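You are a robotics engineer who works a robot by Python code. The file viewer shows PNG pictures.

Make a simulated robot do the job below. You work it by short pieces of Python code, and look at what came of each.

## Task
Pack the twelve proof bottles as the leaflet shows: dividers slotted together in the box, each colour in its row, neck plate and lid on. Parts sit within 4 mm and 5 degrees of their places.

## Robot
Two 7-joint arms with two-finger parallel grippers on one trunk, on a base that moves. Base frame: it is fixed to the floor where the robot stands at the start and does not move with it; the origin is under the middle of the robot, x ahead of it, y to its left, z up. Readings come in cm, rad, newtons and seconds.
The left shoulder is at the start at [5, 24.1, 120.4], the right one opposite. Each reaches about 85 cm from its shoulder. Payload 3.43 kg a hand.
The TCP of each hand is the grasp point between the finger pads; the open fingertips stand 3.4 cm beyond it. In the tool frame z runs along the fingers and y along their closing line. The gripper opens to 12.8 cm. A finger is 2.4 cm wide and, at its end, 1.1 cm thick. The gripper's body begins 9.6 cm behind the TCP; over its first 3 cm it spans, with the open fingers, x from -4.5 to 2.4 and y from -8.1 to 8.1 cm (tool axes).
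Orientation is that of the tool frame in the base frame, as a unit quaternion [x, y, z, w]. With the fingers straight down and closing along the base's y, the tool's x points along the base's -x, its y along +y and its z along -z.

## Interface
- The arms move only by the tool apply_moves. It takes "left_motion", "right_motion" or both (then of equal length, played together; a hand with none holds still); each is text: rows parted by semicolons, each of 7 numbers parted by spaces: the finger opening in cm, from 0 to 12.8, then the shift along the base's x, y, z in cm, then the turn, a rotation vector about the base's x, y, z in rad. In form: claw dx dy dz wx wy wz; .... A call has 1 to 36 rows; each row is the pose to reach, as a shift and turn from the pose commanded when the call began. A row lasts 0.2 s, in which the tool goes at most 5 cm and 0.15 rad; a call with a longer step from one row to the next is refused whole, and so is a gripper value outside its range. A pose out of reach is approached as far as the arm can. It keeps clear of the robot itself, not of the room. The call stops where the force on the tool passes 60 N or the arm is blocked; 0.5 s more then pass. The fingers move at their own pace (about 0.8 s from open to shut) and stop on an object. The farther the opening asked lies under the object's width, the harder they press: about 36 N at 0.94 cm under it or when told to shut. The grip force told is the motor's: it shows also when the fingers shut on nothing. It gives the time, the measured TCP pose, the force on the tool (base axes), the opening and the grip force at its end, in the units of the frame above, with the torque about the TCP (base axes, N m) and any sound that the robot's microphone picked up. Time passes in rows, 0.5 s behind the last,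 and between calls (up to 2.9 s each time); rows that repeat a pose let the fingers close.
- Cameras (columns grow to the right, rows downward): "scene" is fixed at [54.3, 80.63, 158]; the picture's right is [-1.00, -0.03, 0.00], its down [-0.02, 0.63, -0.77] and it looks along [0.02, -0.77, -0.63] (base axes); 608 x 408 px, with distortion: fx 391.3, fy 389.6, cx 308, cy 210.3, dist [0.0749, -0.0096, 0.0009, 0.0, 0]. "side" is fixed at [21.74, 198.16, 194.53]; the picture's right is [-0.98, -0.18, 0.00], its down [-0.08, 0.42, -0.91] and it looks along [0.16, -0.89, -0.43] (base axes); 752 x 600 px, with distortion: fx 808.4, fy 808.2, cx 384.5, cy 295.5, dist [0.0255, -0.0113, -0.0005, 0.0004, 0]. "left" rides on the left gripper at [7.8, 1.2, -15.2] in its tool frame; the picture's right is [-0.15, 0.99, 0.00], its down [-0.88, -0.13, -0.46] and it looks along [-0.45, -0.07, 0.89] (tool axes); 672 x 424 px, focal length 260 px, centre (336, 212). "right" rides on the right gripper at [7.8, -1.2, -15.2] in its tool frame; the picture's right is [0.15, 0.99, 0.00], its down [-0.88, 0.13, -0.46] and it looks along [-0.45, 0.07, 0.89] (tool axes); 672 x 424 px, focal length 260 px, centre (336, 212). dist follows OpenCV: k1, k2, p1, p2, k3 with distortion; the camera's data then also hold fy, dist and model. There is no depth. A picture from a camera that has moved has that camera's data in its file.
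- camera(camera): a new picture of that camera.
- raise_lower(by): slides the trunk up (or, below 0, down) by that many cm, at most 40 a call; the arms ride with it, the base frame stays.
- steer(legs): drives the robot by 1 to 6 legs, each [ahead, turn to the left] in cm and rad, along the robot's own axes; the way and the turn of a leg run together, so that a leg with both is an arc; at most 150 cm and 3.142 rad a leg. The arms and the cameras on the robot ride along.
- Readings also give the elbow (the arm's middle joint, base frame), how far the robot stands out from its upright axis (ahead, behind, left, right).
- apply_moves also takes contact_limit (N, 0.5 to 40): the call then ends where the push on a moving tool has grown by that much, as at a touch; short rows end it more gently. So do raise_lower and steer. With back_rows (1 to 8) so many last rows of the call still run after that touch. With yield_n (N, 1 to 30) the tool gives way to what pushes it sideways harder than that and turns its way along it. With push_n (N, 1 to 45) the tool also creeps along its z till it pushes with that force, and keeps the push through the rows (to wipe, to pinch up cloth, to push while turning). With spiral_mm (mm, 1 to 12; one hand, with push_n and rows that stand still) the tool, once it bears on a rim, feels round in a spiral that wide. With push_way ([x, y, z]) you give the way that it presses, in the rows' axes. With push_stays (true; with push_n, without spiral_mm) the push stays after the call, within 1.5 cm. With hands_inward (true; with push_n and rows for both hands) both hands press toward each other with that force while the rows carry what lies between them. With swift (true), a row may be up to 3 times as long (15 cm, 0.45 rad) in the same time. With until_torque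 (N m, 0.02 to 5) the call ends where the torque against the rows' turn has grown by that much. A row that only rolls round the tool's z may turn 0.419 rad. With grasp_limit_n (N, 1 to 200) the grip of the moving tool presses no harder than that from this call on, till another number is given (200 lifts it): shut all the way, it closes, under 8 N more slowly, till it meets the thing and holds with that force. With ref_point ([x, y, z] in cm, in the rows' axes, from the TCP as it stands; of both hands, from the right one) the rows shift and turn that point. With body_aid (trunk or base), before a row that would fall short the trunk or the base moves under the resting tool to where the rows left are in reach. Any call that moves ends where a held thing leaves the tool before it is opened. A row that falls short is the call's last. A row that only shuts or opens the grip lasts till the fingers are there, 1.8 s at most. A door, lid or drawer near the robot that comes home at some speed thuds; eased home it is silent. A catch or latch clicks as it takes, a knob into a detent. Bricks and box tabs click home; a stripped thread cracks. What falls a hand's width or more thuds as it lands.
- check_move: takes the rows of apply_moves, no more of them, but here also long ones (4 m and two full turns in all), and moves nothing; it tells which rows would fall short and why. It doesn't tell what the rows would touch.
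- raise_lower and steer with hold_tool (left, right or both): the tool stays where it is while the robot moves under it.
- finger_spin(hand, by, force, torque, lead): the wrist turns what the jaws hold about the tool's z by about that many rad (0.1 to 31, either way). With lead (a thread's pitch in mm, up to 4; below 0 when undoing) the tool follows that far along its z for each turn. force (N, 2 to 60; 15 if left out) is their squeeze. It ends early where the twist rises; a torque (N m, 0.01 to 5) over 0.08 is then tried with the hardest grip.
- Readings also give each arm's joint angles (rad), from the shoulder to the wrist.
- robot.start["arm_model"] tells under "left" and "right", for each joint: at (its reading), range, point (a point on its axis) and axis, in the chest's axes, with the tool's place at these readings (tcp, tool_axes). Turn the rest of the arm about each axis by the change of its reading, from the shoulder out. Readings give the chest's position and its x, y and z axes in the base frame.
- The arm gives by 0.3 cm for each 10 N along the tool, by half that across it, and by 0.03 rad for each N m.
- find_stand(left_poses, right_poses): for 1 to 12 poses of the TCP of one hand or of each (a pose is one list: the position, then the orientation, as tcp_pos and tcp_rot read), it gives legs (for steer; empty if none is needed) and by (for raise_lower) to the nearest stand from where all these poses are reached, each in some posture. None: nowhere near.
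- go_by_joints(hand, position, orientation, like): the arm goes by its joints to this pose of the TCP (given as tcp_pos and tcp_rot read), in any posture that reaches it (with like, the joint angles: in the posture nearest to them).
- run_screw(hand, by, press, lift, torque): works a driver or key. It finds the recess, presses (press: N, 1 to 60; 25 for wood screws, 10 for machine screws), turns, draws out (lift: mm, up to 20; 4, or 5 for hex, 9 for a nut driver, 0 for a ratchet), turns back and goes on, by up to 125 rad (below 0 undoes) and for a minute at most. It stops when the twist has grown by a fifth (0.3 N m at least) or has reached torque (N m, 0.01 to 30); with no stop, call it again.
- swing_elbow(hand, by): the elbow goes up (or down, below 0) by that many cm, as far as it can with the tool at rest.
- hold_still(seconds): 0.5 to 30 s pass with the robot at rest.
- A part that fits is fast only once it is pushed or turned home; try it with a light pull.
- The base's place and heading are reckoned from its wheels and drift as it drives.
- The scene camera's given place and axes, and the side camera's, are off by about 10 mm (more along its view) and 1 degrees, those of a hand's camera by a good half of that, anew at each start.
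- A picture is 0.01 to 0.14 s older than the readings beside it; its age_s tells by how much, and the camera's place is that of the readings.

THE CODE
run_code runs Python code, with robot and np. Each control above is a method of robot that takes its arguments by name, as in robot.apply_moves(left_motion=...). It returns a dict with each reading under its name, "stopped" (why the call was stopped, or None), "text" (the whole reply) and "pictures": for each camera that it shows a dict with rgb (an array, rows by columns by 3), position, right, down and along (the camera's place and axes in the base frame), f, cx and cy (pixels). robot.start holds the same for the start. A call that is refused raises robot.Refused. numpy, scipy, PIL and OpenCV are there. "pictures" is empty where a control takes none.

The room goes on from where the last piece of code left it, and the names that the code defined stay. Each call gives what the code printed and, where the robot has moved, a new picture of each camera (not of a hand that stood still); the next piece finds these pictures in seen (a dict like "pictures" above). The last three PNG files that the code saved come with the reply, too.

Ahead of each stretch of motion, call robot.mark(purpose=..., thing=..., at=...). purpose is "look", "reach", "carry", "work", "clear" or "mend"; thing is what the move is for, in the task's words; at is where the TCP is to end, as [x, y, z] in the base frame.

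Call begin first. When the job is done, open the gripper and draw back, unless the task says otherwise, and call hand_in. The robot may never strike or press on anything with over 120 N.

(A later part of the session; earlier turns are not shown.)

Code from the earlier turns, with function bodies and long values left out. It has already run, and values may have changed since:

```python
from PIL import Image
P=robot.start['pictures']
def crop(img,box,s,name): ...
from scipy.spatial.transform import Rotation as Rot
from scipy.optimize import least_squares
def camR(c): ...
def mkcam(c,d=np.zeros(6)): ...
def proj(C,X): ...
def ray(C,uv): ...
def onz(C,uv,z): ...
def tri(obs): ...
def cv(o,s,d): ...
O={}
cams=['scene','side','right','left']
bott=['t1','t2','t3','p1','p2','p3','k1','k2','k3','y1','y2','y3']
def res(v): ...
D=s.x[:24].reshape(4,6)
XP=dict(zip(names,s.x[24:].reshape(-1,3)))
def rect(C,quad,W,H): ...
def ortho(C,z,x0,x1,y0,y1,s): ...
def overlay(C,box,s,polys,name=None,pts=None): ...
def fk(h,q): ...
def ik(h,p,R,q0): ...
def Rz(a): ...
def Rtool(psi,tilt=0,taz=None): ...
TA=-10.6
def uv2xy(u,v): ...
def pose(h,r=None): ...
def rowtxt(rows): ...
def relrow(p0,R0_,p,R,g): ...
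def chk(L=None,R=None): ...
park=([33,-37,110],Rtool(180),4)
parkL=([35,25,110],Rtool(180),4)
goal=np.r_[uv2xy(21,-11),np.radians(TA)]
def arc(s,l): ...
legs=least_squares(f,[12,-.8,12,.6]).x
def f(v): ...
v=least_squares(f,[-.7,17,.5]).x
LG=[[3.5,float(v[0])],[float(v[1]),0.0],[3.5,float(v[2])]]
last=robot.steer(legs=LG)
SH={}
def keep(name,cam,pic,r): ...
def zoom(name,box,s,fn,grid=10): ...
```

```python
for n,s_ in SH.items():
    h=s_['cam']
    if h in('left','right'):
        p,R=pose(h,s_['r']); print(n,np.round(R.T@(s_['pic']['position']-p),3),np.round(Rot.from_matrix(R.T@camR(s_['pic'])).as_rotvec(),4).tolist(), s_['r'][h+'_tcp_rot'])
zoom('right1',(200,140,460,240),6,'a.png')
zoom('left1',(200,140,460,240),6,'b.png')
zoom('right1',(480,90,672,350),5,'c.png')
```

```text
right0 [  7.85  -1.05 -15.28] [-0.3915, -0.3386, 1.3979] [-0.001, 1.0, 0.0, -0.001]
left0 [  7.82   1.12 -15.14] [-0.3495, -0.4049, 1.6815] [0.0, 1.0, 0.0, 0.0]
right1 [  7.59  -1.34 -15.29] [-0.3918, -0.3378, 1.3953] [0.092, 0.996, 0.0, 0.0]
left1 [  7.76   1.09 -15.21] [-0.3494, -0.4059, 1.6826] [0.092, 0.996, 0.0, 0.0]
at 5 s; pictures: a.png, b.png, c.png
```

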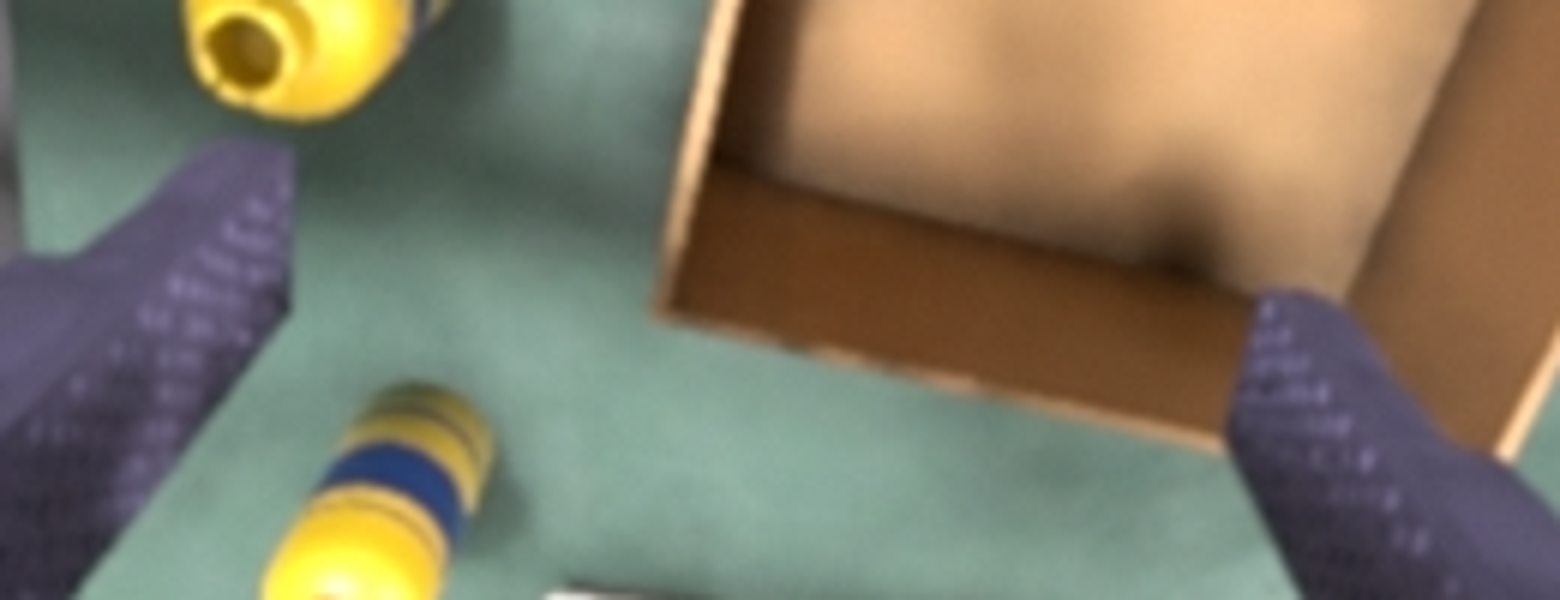

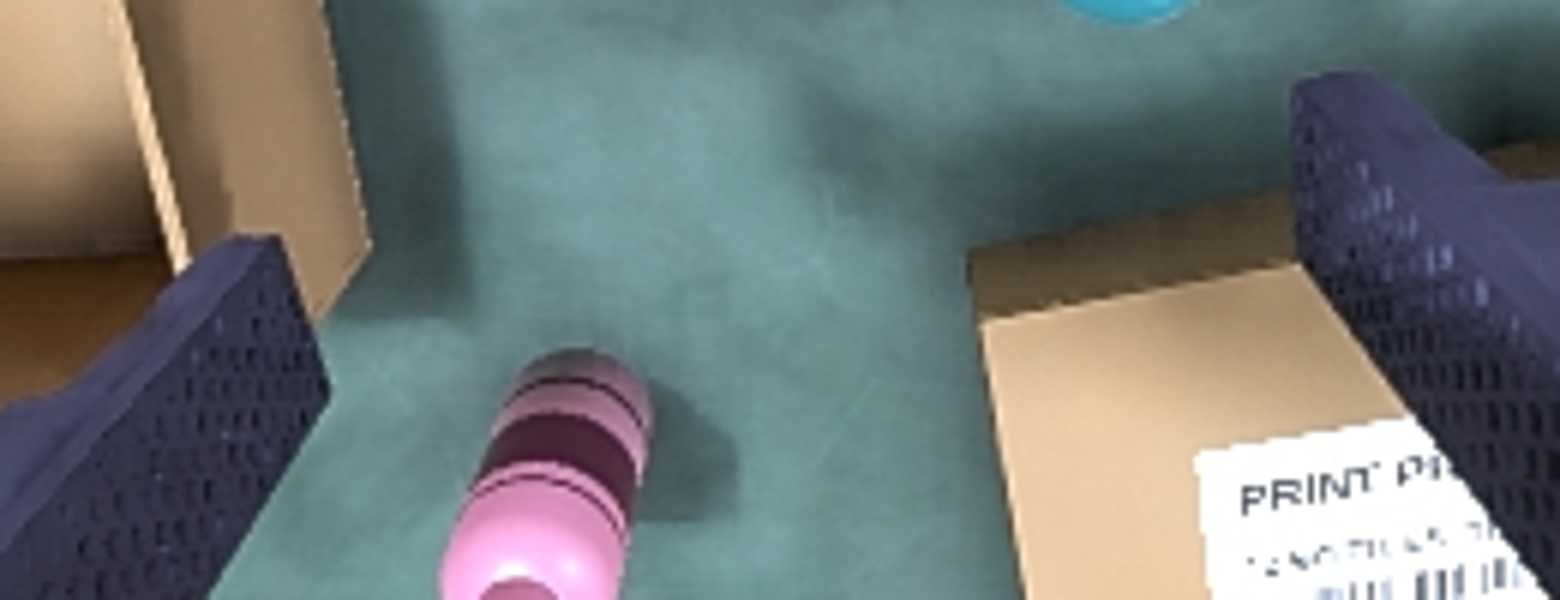

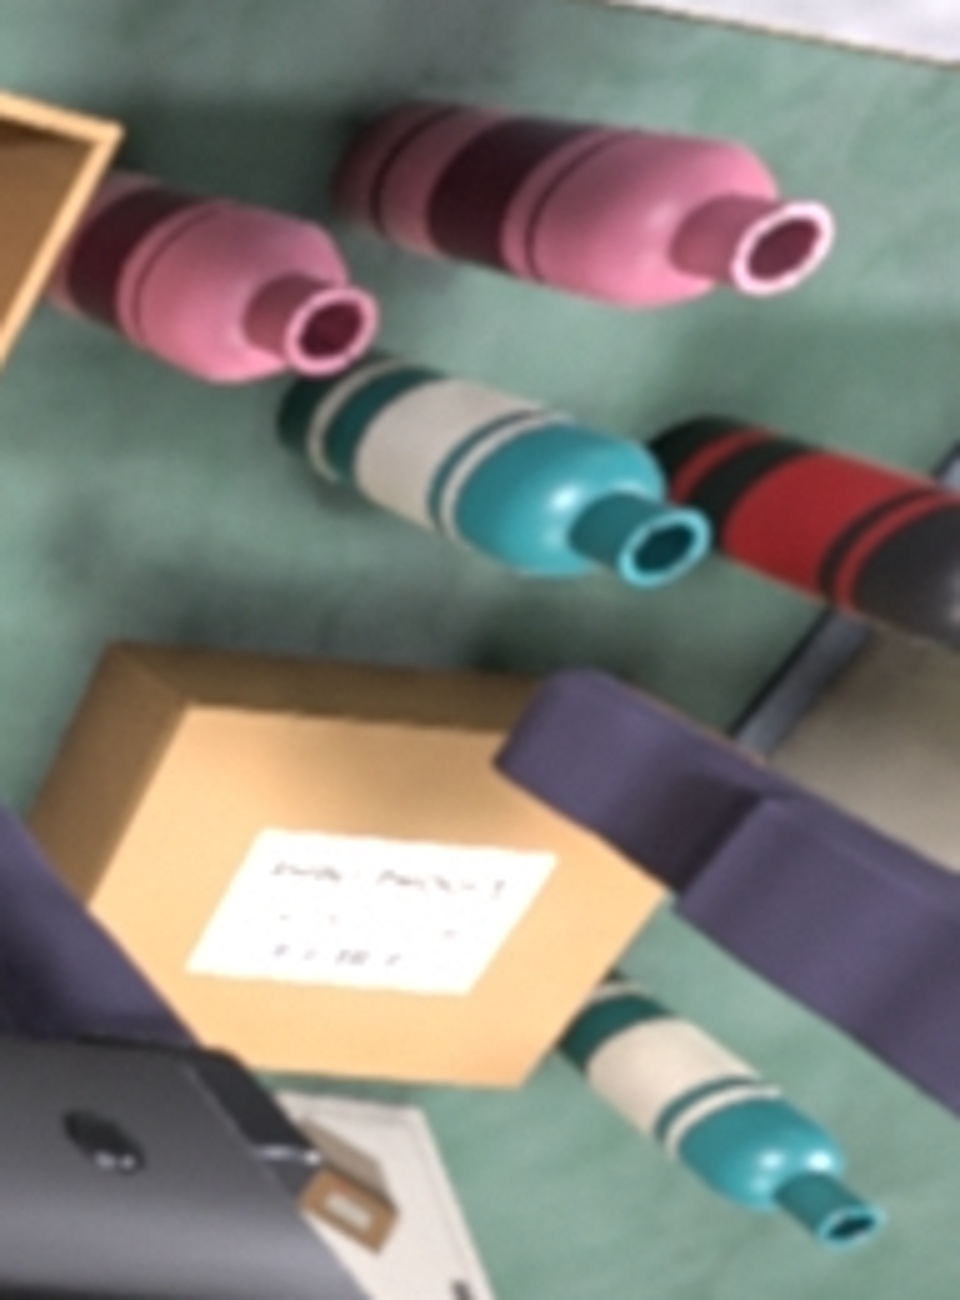

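```python
def orth(M):
    U,_,Vt=np.linalg.svd(M); return U@Vt
MOUNT={'left':(np.array([7.8,1.17,-15.2]),Rot.from_rotvec([-0.3495,-0.4054,1.682]).as_matrix()),'right':(np.array([7.8,-1.17,-15.2]),Rot.from_rotvec([-0.3916,-0.3382,1.3966]).as_matrix())}
def toolpose(sh):
    h=sh['cam']; p,R=pose(h,sh['r']); mp,mR=MOUNT[h]
    R2=camR(sh['pic'])@mR.T; Rm=orth(R+R2); p2=sh['pic']['position']-Rm@mp
    return (p+p2)/2,Rm
OB={}
OB['scene0']=dict(O['scene']); OB['side0']=dict(O['side']); OB['right0']=dict(O['right']); OB['left0']=dict(O['left'])
for k in ('lf_tl',): OB['side0'].pop(k); OB['scene0'].pop(k)
OB['side0'].pop('lid_pp')
OB['right1']={**cv((220,50),5,dict(bt_mm=(581,85),bt_mp=(1423,329),bt_pm=(444,712),y1=(104,493),y2=(163,1003),np_mm=(356,944),np_mp=(852,1009),lid_mm=(1486,905))),
  **cv((480,90),5,dict(p2=(332,329),p1=(783,247),t2=(664,546),t1=(851,1225),lid_pp=(521,1086)))}
OB['left1']={**cv((0,20),5,dict(bt_mm=(56,360),bt_mp=(1025,299),bt_pm=(431,1003),bb_mp=(1208,295),bb_pp=(1309,802),p2=(1383,435),p3=(1423,1144),y2=(391,1337),np_mp=(1307,1146))),
  **cv((330,0),5,dict(p1=(182,260),t2=(319,650),k1=(967,571),lid_mm=(168,968),lid_mp=(903,832),L1p=(1298,998),L1m=(1614,60),L2p=(1477,976)))}
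TIP={'right':[(cv((200,140),6,dict(a=(293,145),b=(291,312),c=(1260,290),d=(1226,425))),12.8)],'left':[(cv((200,140),6,dict(a=(279,235),b=(331,390),c=(1292,85),d=(1297,245))),12.78)]}
GR=[bott,['bt_pp','bt_mp','bt_mm','bt_pm'],['lid_pm','lid_mm','lid_pp','lid_mp'],['bb_mm','bb_mp','bb_pp','lf_bl','lf_br'],['L1p','L1m','L2p','L2m','S1p','S1m','S2p','S2m','S3p','S3m'],['np_pm','np_mm','np_mp','np_pp']]
CAL={c:D[i].copy() for i,c in enumerate(cams)}; DRIFT=np.zeros(3); DS={}
def getcam(n,cal=None,ds=None,drift=None):
    sh=SH[n]; h=sh['cam']; cal=cal or CAL; d=cal[h]
    if h in('scene','side'): return mkcam(sh['pic'],d)
    if 'tp' not in sh: sh['tp']=toolpose(sh)
    p,R=sh['tp']
    e=(DS if ds is None else ds).get(n)
    if e is not None: p=p+e[:3]; R=Rot.from_rotvec(e[3:]).as_matrix()@R
    if n in('left0','right0'):
        dr=DRIFT if drift is None else drift; Q=Rz(np.degrees(dr[2])); p=Q@p+[dr[0],dr[1],0]; R=Q@R
    mp,mR=MOUNT[h]; pic=sh['pic']
    return dict(R=R@mR@Rot.from_rotvec(d[3:]).as_matrix(),p=p+R@(mp+mR@d[:3]),f=pic['f'],fy=pic['f'],cx=pic['cx'],cy=pic['cy'],dist=np.zeros(5),rgb=pic['rgb'],tp=p,tR=R)
def toolcam(h,cal=None):
    d=(cal or CAL)[h]; mp,mR=MOUNT[h]
    return dict(R=mR@Rot.from_rotvec(d[3:]).as_matrix(),p=mp+mR@d[:3],f=259.9,fy=259.9,cx=336.,cy=212.,dist=np.zeros(5))
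def bundle(verbose=True):
    global CAL,DRIFT,DS,XP
    names=sorted({k for o in OB.values() for k in o if sum(k in q for q in OB.values())>1}); ix={n:i for i,n in enumerate(names)}
    hs=[n for n in OB if SH[n]['cam'] in('left','right')]
    X0=np.array([XP[n] if n in XP else tri([(getcam(s_),o[n]) for s_,o in OB.items() if n in o]) for n in names])
    def unpack(v):
        cal={c:v[6*i:6*i+6] for i,c in enumerate(cams)}; dr=v[24:27]; ds={n:v[27+6*i:33+6*i] for i,n in enumerate(hs)}
        return cal,dr,ds,v[27+6*len(hs):].reshape(-1,3)
    def res(v):
        cal,dr,ds,X=unpack(v); r=[dr/[1,1,.02]]
        for i,c in enumerate(cams):
            s=1.3 if i<2 else .6; r+=[cal[c][:3]/(np.array([.6,.6,1.2])*s),cal[c][3:]/(0.012*s)]
        for n in hs: r+=[ds[n][:3]/.06,ds[n][3:]/.001]
        for n,o in OB.items():
            C=getcam(n,cal,ds,dr); ks=[k for k in o if k in ix]
            r.append(((proj(C,X[[ix[k] for k in ks]])-np.array([o[k] for k in ks]))/.35).ravel())
        for h in TIP:
            for o,w in TIP[h]:
                T=dict(a=(1.2,-w/2,3.4),b=(-1.2,-w/2,3.4),c=(1.2,w/2,3.4),d=(-1.2,w/2,3.4))
                r.append(((proj(toolcam(h,cal),np.array([T[k] for k in o]))-np.array(list(o.values())))/.8).ravel())
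        for g in GR:
            z=X[[ix[n] for n in g if n in ix],2]; r.append((z-z.mean())/.03)
        return np.concatenate(r)
    v0=np.r_[np.concatenate([CAL[c] for c in cams]),DRIFT,np.concatenate([DS.get(n,np.zeros(6)) for n in hs]),X0.ravel()]
    s=least_squares(res,v0,loss='soft_l1',x_scale='jac')
    CAL,DRIFT,DS,X=unpack(s.x); XP.update(dict(zip(names,X)))
    if verbose:
        print('cost',s.cost,'drift',DRIFT[:2],np.degrees(DRIFT[2]))
        for c in cams: print(c,CAL[c][:3],np.degrees(CAL[c][3:]))
        for n in hs: print(n,DS[n][:3],np.degrees(DS[n][3:]))
        for n in names: print(n,XP[n],'max err %.1f'%max(np.abs(proj(getcam(s_),XP[n])[0]-o[n]).max() for s_,o in OB.items() if n in o))
        for h in TIP:
            for o,w in TIP[h]:
                T=dict(a=(1.2,-w/2,3.4),b=(-1.2,-w/2,3.4),c=(1.2,w/2,3.4),d=(-1.2,w/2,3.4))
                print(h,(proj(toolcam(h),np.array([T[k] for k in o]))-np.array(list(o.values()))).ravel())
bundle()
```

```text
cost 59.31836582528399 drift [0.04 0.11] -0.17813149924175797
scene [-0.21 -0.06  0.61] [-0.3  -0.38  0.23]
side [-0.49  0.96 -1.12] [0.14 0.31 0.33]
right [ 0.57  0.18 -0.71] [-0.29 -0.02 -0.31]
left [0.39 0.62 0.16] [-0.86 -0.2   0.2 ]
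right0 [0.01 0.01 0.04] [ 0. -0.  0.]
left0 [-0.   -0.01  0.  ] [-0.   -0.01 -0.  ]
right1 [ 0.01 -0.01 -0.03] [-0.01 -0.    0.  ]
left1 [-0.02  0.   -0.01] [-0.  0.  0.]
L1m [53.33 27.67 96.27] max err 0.3
L1p [73.57 23.9  96.26] max err 0.5
L2m [54.09 32.04 96.27] max err 0.2
L2p [74.44 28.33 96.27] max err 0.2
S1m [57.52 36.06 96.28] max err 0.2
S1p [72.67 33.26 96.27] max err 0.2
S2m [58.38 40.48 96.27] max err 0.5
S2p [73.52 37.77 96.27] max err 0.0
S3m [59.19 44.83 96.25] max err 0.3
S3p [74.35 42.13 96.27] max err 0.2
bb_mm [ 38.23 -37.97  84.86] max err 0.2
bb_mp [ 44.1  -16.93  84.85] max err 0.9
bb_pp [ 59.54 -21.4   84.85] max err 0.4
bt_mm [ 38.05 -37.7   96.82] max err 0.5
bt_mp [ 44.03 -16.97  96.82] max err 0.9
bt_pm [ 53.6  -42.17  96.8 ] max err 0.7
bt_pp [ 59.5  -21.81  96.81] max err 0.5
k1 [58.72 14.81 97.55] max err 0.1
k2 [ 79.48 -18.36  97.56] max err 0.3
k3 [ 84.84 -64.19  97.56] max err 0.2
lf_bl [92.84 16.96 84.86] max err 0.5
lf_br [ 85.08 -24.87  84.86] max err 0.1
lf_tr [ 99.18 -25.87 111.65] max err 0.1
lid_mm [65.55 -4.96 89.93] max err 0.6
lid_mp [68.55 17.43 89.95] max err 0.5
lid_pm [82.79 -7.19 89.95] max err 0.1
lid_pp [85.61 15.11 89.97] max err 0.4
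np_mm [ 68.15 -47.97  86.48] max err 0.6
np_mp [ 72.   -27.43  86.47] max err 0.3
np_pm [ 83.37 -51.02  86.47] max err 0.1
np_pp [ 87.09 -30.83  86.47] max err 0.1
p1 [47.32  0.01 97.57] max err 0.3
p2 [ 49.03 -10.69  97.56] max err 0.5
p3 [ 66.69 -17.82  97.56] max err 0.1
r_mp [57.35 47.28 84.98] max err 0.1
r_pp [77.13 43.26 84.66] max err 0.0
t1 [85.16 21.15 97.56] max err 0.4
t2 [55.68  0.85 97.55] max err 0.7
t3 [ 97.03 -42.43  97.56] max err 0.4
y1 [ 46.82 -50.38  97.56] max err 0.3
y2 [ 62.88 -51.74  97.56] max err 0.5
y3 [ 90.92 -54.09  97.56] max err 0.2
right [-0.18 -0.56  0.28  0.22  0.96 -1.28 -1.41  2.53]
left [ 0.03 -0.71  0.59  1.2   0.16 -0.59 -0.38  3.15]
at 5 s; pictures: none, as the robot has not moved
```

```python
from scipy.spatial.transform import Slerp
CMD={}
for h in('left','right'):
    C=getcam(h+'1'); CMD[h]=(C['tp'].copy(),C['tR'].copy(),12.8)
def rv(R): return Rot.from_matrix(R).as_rotvec()
def plan(h,W,v=4.6,w=0.14,blend=5.0,start=None,acc=2.0,dec=3.0):
    """smooth rows through waypoints (p,R,g[,vmax]); R or g None = keep. Corners are rounded."""
    p0,R0_,g0=start or CMD[h]
    Ps=[np.array(p0,float)];Rs=[R0_];Gs=[g0];Vs=[]
    for x in W:
        Ps.append(np.array(x[0],float)); Rs.append(Rs[-1] if x[1] is None else x[1]); Gs.append(Gs[-1] if x[2] is None else x[2]); Vs.append(x[3] if len(x)>3 else v)
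    n=len(W); L=[np.linalg.norm(Ps[i+1]-Ps[i]) for i in range(n)]
    K=200; ts=np.linspace(0,n,n*K+1); seg=np.minimum(ts.astype(int),n-1); fr=ts-seg
    PP=np.array([Ps[i]+(Ps[i+1]-Ps[i])*f for i,f in zip(seg,fr)])
    for i in range(1,n):
        b=min(blend,.5*L[i-1],.5*L[i])
        if b<1e-3: continue
        f0,f1=b/L[i-1],b/L[i]; A=Ps[i]+(Ps[i-1]-Ps[i])*f0; B=Ps[i]+(Ps[i+1]-Ps[i])*f1
        m=(ts>=i-f0)&(ts<=i+f1); u=np.where(ts[m]<i,.5*(ts[m]-(i-f0))/f0,.5+.5*(ts[m]-i)/f1)[:,None]
        PP[m]=(1-u)**2*A+2*u*(1-u)*Ps[i]+u*u*B
    sl=Slerp(np.arange(n+1),Rot.from_matrix(np.array(Rs))); RR=sl(ts)
    dp=np.linalg.norm(np.diff(PP,axis=0),axis=1); dr=(RR[1:]*RR[:-1].inv()).magnitude()
    GG=np.interp(ts,np.arange(n+1),Gs)
    dt=np.maximum.reduce([dp/np.array(Vs)[seg[:-1]],dr/w,np.abs(np.diff(GG))/3.0,np.full(len(dp),1e-6)]); S=np.r_[0,np.cumsum(dt)]; T=S[-1]
    N=max(2,int(np.ceil(T+(acc+dec)/2))); tt=np.linspace(0,N,N*20+1); vel=np.minimum(1,np.minimum(tt/acc,(N-tt)/dec)); cs=np.r_[0,np.cumsum((vel[1:]+vel[:-1])/2)]; cs=cs/cs[-1]*T
    tq=np.interp(cs[20::20],S,ts); tq[-1]=n
    Rq=sl(np.clip(tq,0,n)).as_matrix()
    return [(np.array([np.interp(t,ts,PP[:,k]) for k in range(3)]),Rq[i],float(np.interp(t,ts,GG))) for i,t in enumerate(tq)]
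def torows(h,T):
    p0,R0_,_=CMD[h]; out=[]; prev=np.zeros(3)
    for p,R,g in T:
        r=rv(R@R0_.T); a=np.linalg.norm(r)
        if a>1e-6:
            r2=r-2*np.pi*r/a
            if np.linalg.norm(r2-prev)<np.linalg.norm(r-prev): r=r2
        prev=r; out.append(np.r_[g,p-p0,r])
    return rowtxt(out)
def mk(L,R):
    n=max(len(L or []),len(R or [])); kw={}; T={}
    for h,t in(('left',L),('right',R)):
        if t: t=list(t)+[t[-1]]*(n-len(t)); kw[h+'_motion']=torows(h,t); T[h]=t
    return kw,T
def check(L=None,R=None):
    kw,_=mk(L,R)
    try: return robot.check_move(**kw)['text']
    except robot.Refused as e: return 'REFUSED '+str(e)
def show(r,hs=('left','right')):
    print('t',r['time'],'stopped:',r['stopped'])
    for h in hs:
        p,R=pose(h,r); print(' ',h,p,'err',p-CMD[h][0],np.degrees(rv(R@CMD[h][1].T)),'F',r[h+'_ft_force'],'M',r[h+'_moment'],'w',r[h+'_gripper_width'],r[h+'_grasp_force'],'q',r[h+'_joint angles'])
    for l in r['text'].split('\n'):
        if not l.startswith(('time','left_','right_','trunk','robot x','stands','chest')): print('  |',l)
def go(L=None,R=None,name=None,quiet=False,**opt):
    global last
    kw,T=mk(L,R); last=robot.apply_moves(**kw,**opt)
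    for h,t in T.items():
        if last['stopped'] or any(k in opt for k in('push_n','yield_n')):
            p,Rm=pose(h); CMD[h]=(p,t[-1][1] if np.linalg.norm(rv(Rm@t[-1][1].T))<0.012 else Rm,t[-1][2])
        else: CMD[h]=t[-1]
    if not quiet: show(last,list(T))
    if name: shot(name)
    return last
def shot(name,which=('left','right','scene','side')):
    for c in which:
        r=robot.camera(camera=c); rr={**last,**{k:v for k,v in r.items() if k!='pictures'}}
        keep(c+name,c,r['pictures'][c],rr)
def hold(h,n,g=None): 
    p,R,g0=CMD[h]; return [(p,R,g0 if g is None else g)]*n
L1c=(XP['L1m']+XP['L1p'])/2
TL=plan('left',[([L1c[0]-1,L1c[1]-6,107.5],Rtool(169.45),3.5),([L1c[0],L1c[1],102.5],None,2.6)])
pr=np.r_[uv2xy(56,-49),108]
TR=plan('right',[(pr,Rtool(169.45),None)])
print(len(TL),len(TR),pr,check(TL,TR))
r=robot.camera(camera='left'); print(r.keys(), r['text'])
```

```text
11 8 [ 46.03 -58.47 108.  ] every row is in reach
dict_keys(['stopped', 'text', 'taken', 'pictures']) taken
at 5 s; pictures: scene, side
```

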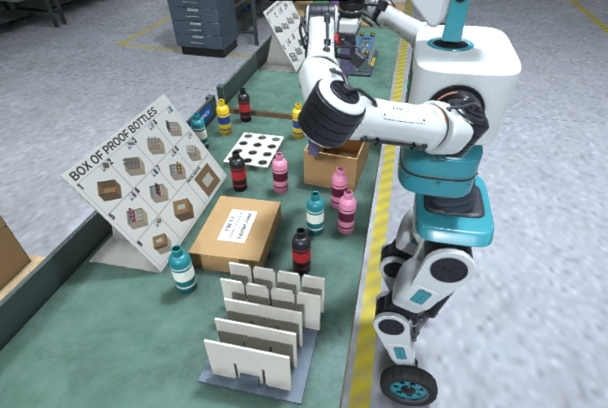

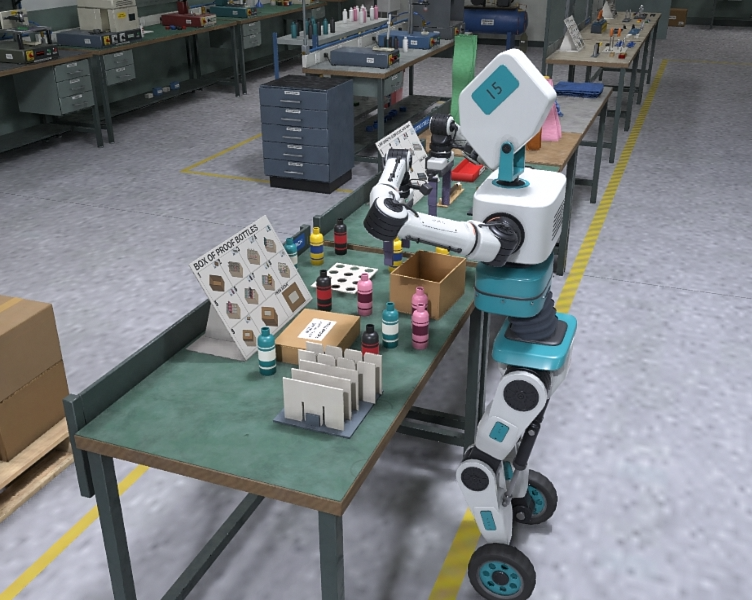

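```python
pr=np.r_[uv2xy(58,-43),106.5]
TR=plan('right',[(pr,Rtool(169.45,30,79.4),3.6)])
c=check(TL,TR); print(c)
if c.startswith('every'):
    robot.mark(purpose='reach',thing='long divider',at=[float(L1c[0]),float(L1c[1]),102.5])
    go(TL,TR,name='2')
    zoom('left2',(186,0,526,270),5,'a.png')
    zoom('right2',(340,40,672,300),5,'b.png')
```

```text
every row is in reach
t 7.8 stopped: None
  left [ 63.27  25.72 102.51] err [-0.18 -0.07  0.01] [-0.22  0.14  0.22] F [-0.8, 0.1, 0.3] M [-0.01, -0.02, 0.0] w 2.68 0.0 q [1.716, 1.539, -1.532, 1.852, 1.632, -1.744, 0.323]
  right [ 49.32 -52.91 106.4 ] err [ 0.22  0.03 -0.1 ] [-0.07  0.16 -0.1 ] F [0.9, 0.5, 0.0] M [0.02, 0.03, 0.01] w 3.55 0.0 q [1.388, 1.475, -1.164, 1.916, -1.042, 1.55, -2.649]
  | left joints allow a turn about the tool's z of: [3.316, -2.618]
  | right joints allow a turn about the tool's z of: [5.585, -0.349]
at 8 s; pictures: scene, right, left, side, a.png, b.png
```

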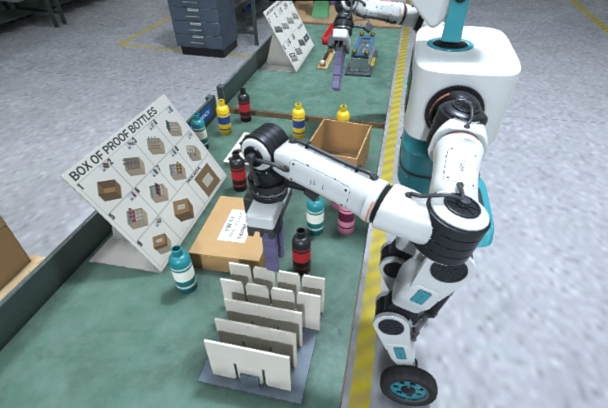

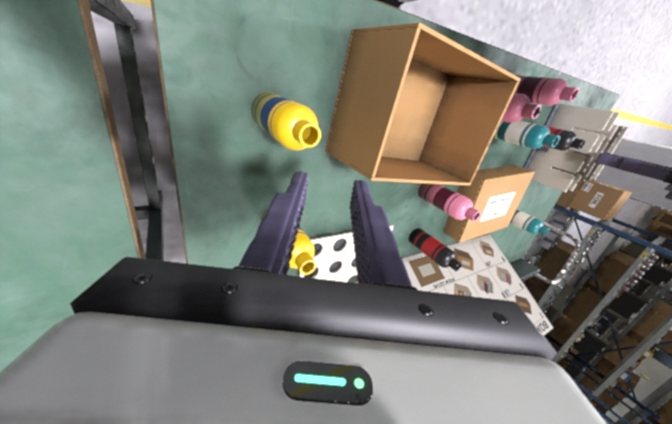

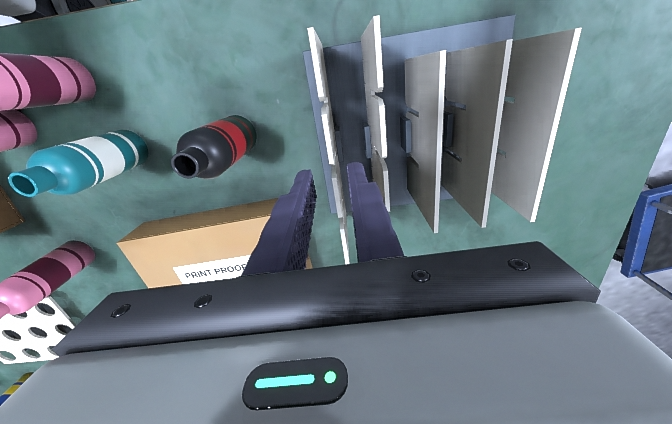

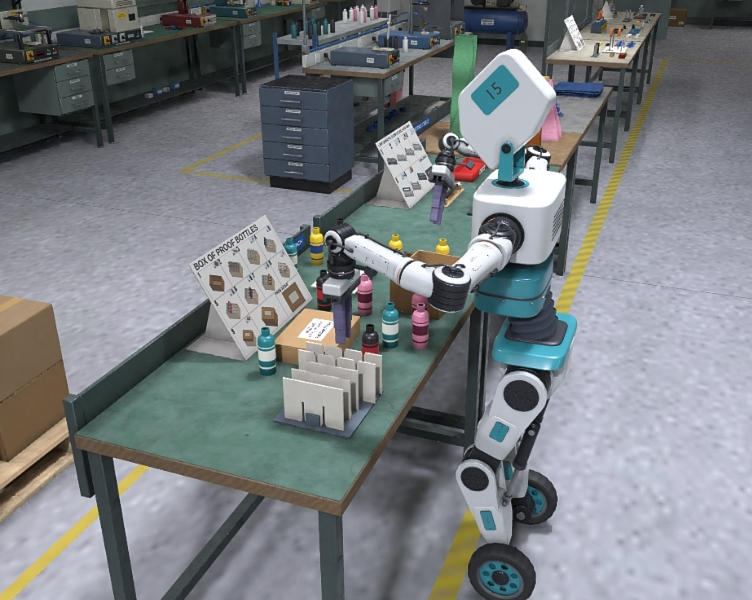

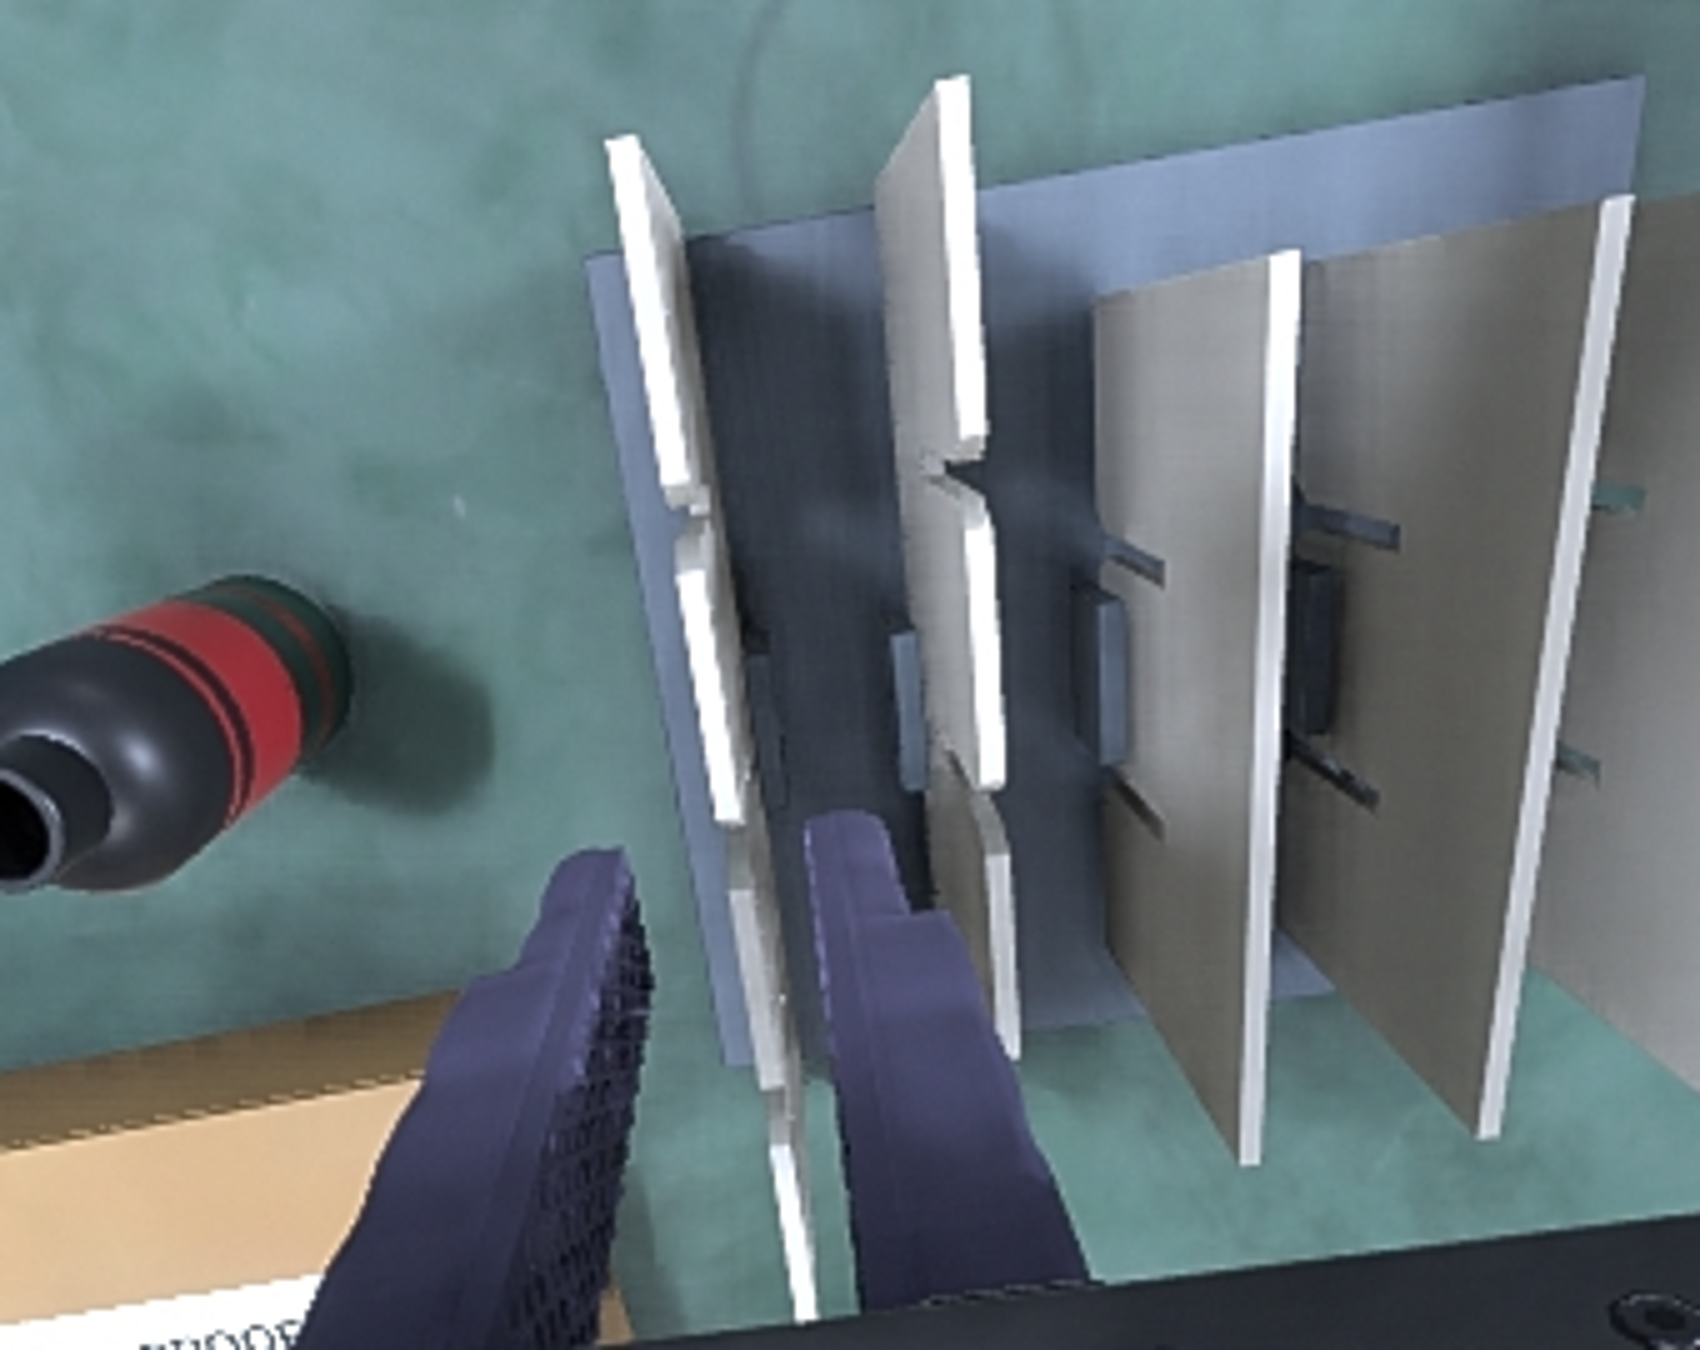

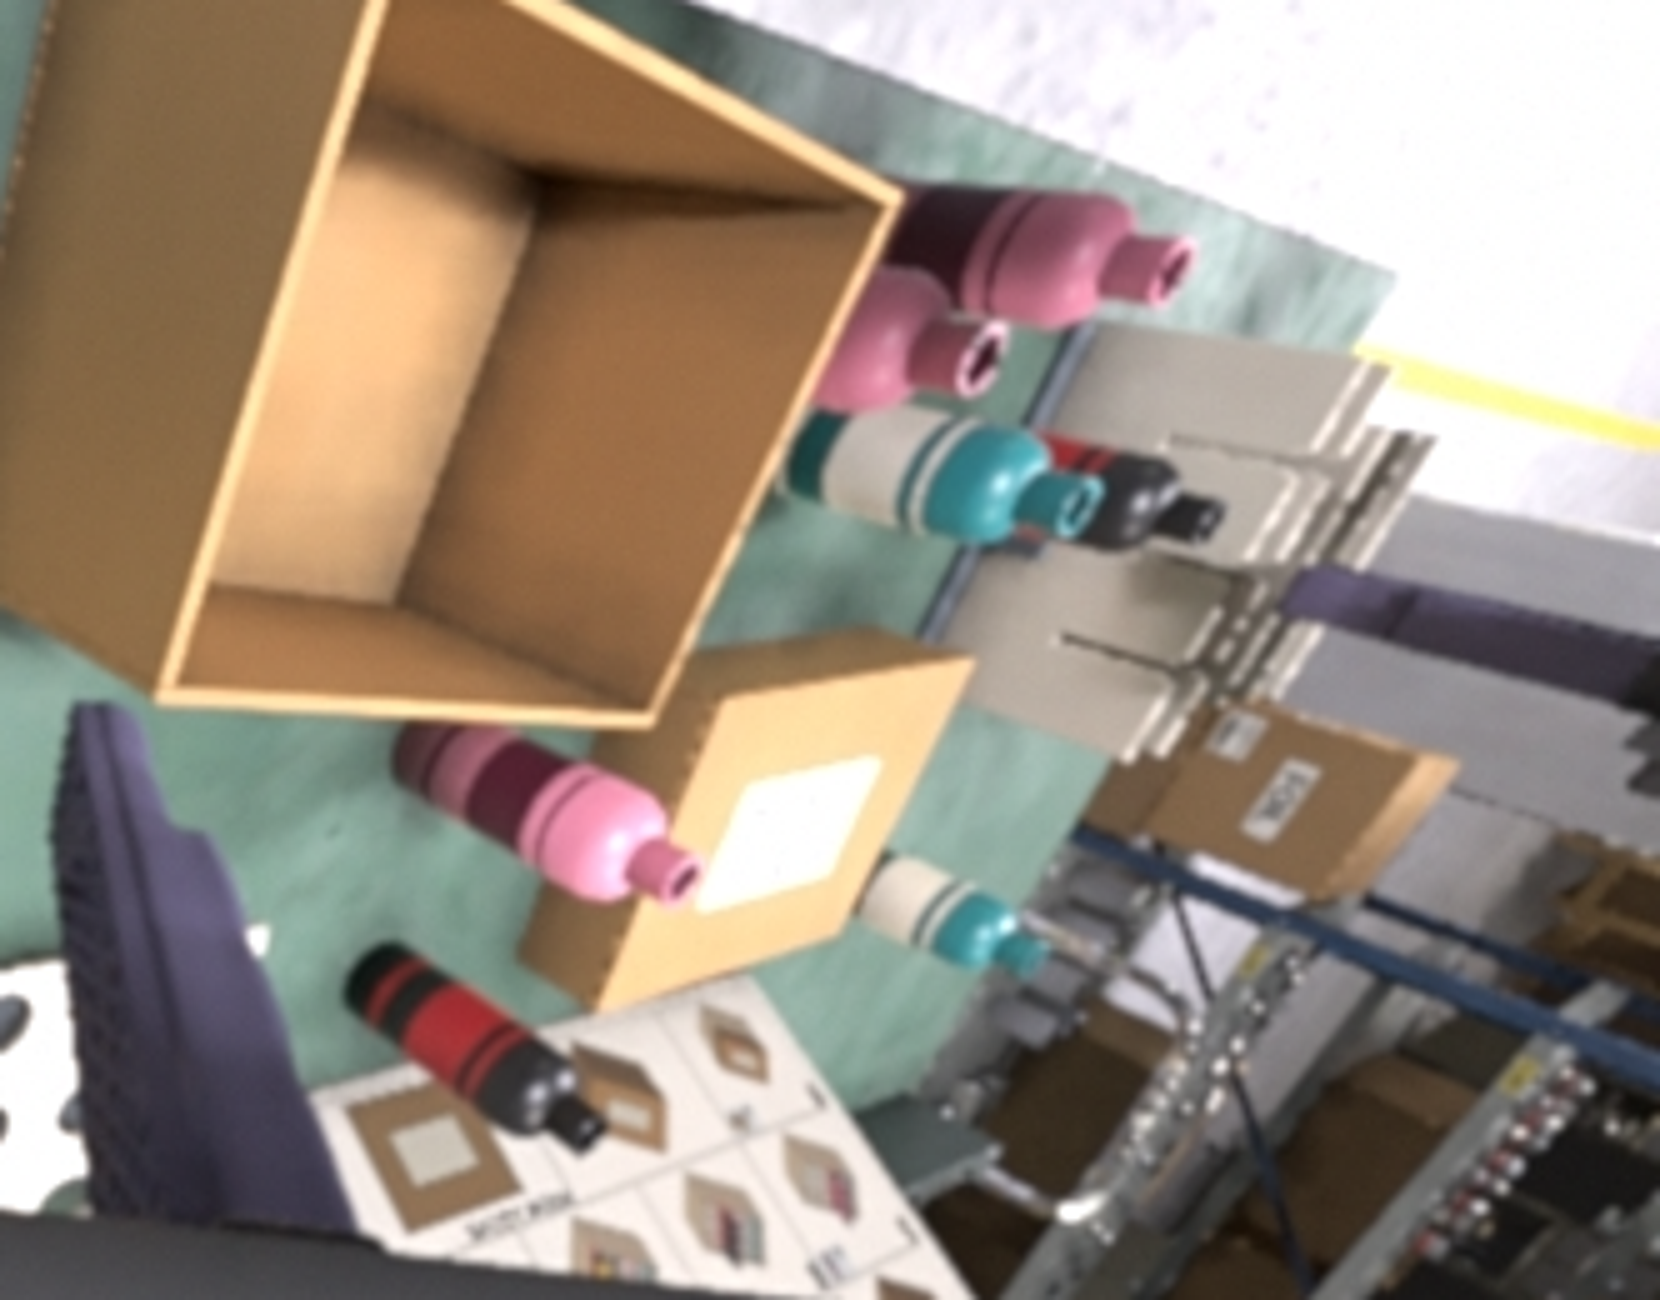

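```python
zoom('right2',(250,10,470,290),5,'a.png')
zoom('left2',(0,120,220,290),6,'b.png')
zoom('left2',(480,10,620,240),5,'c.png')
```

```text
at 8 s; pictures: a.png, b.png, c.png
```

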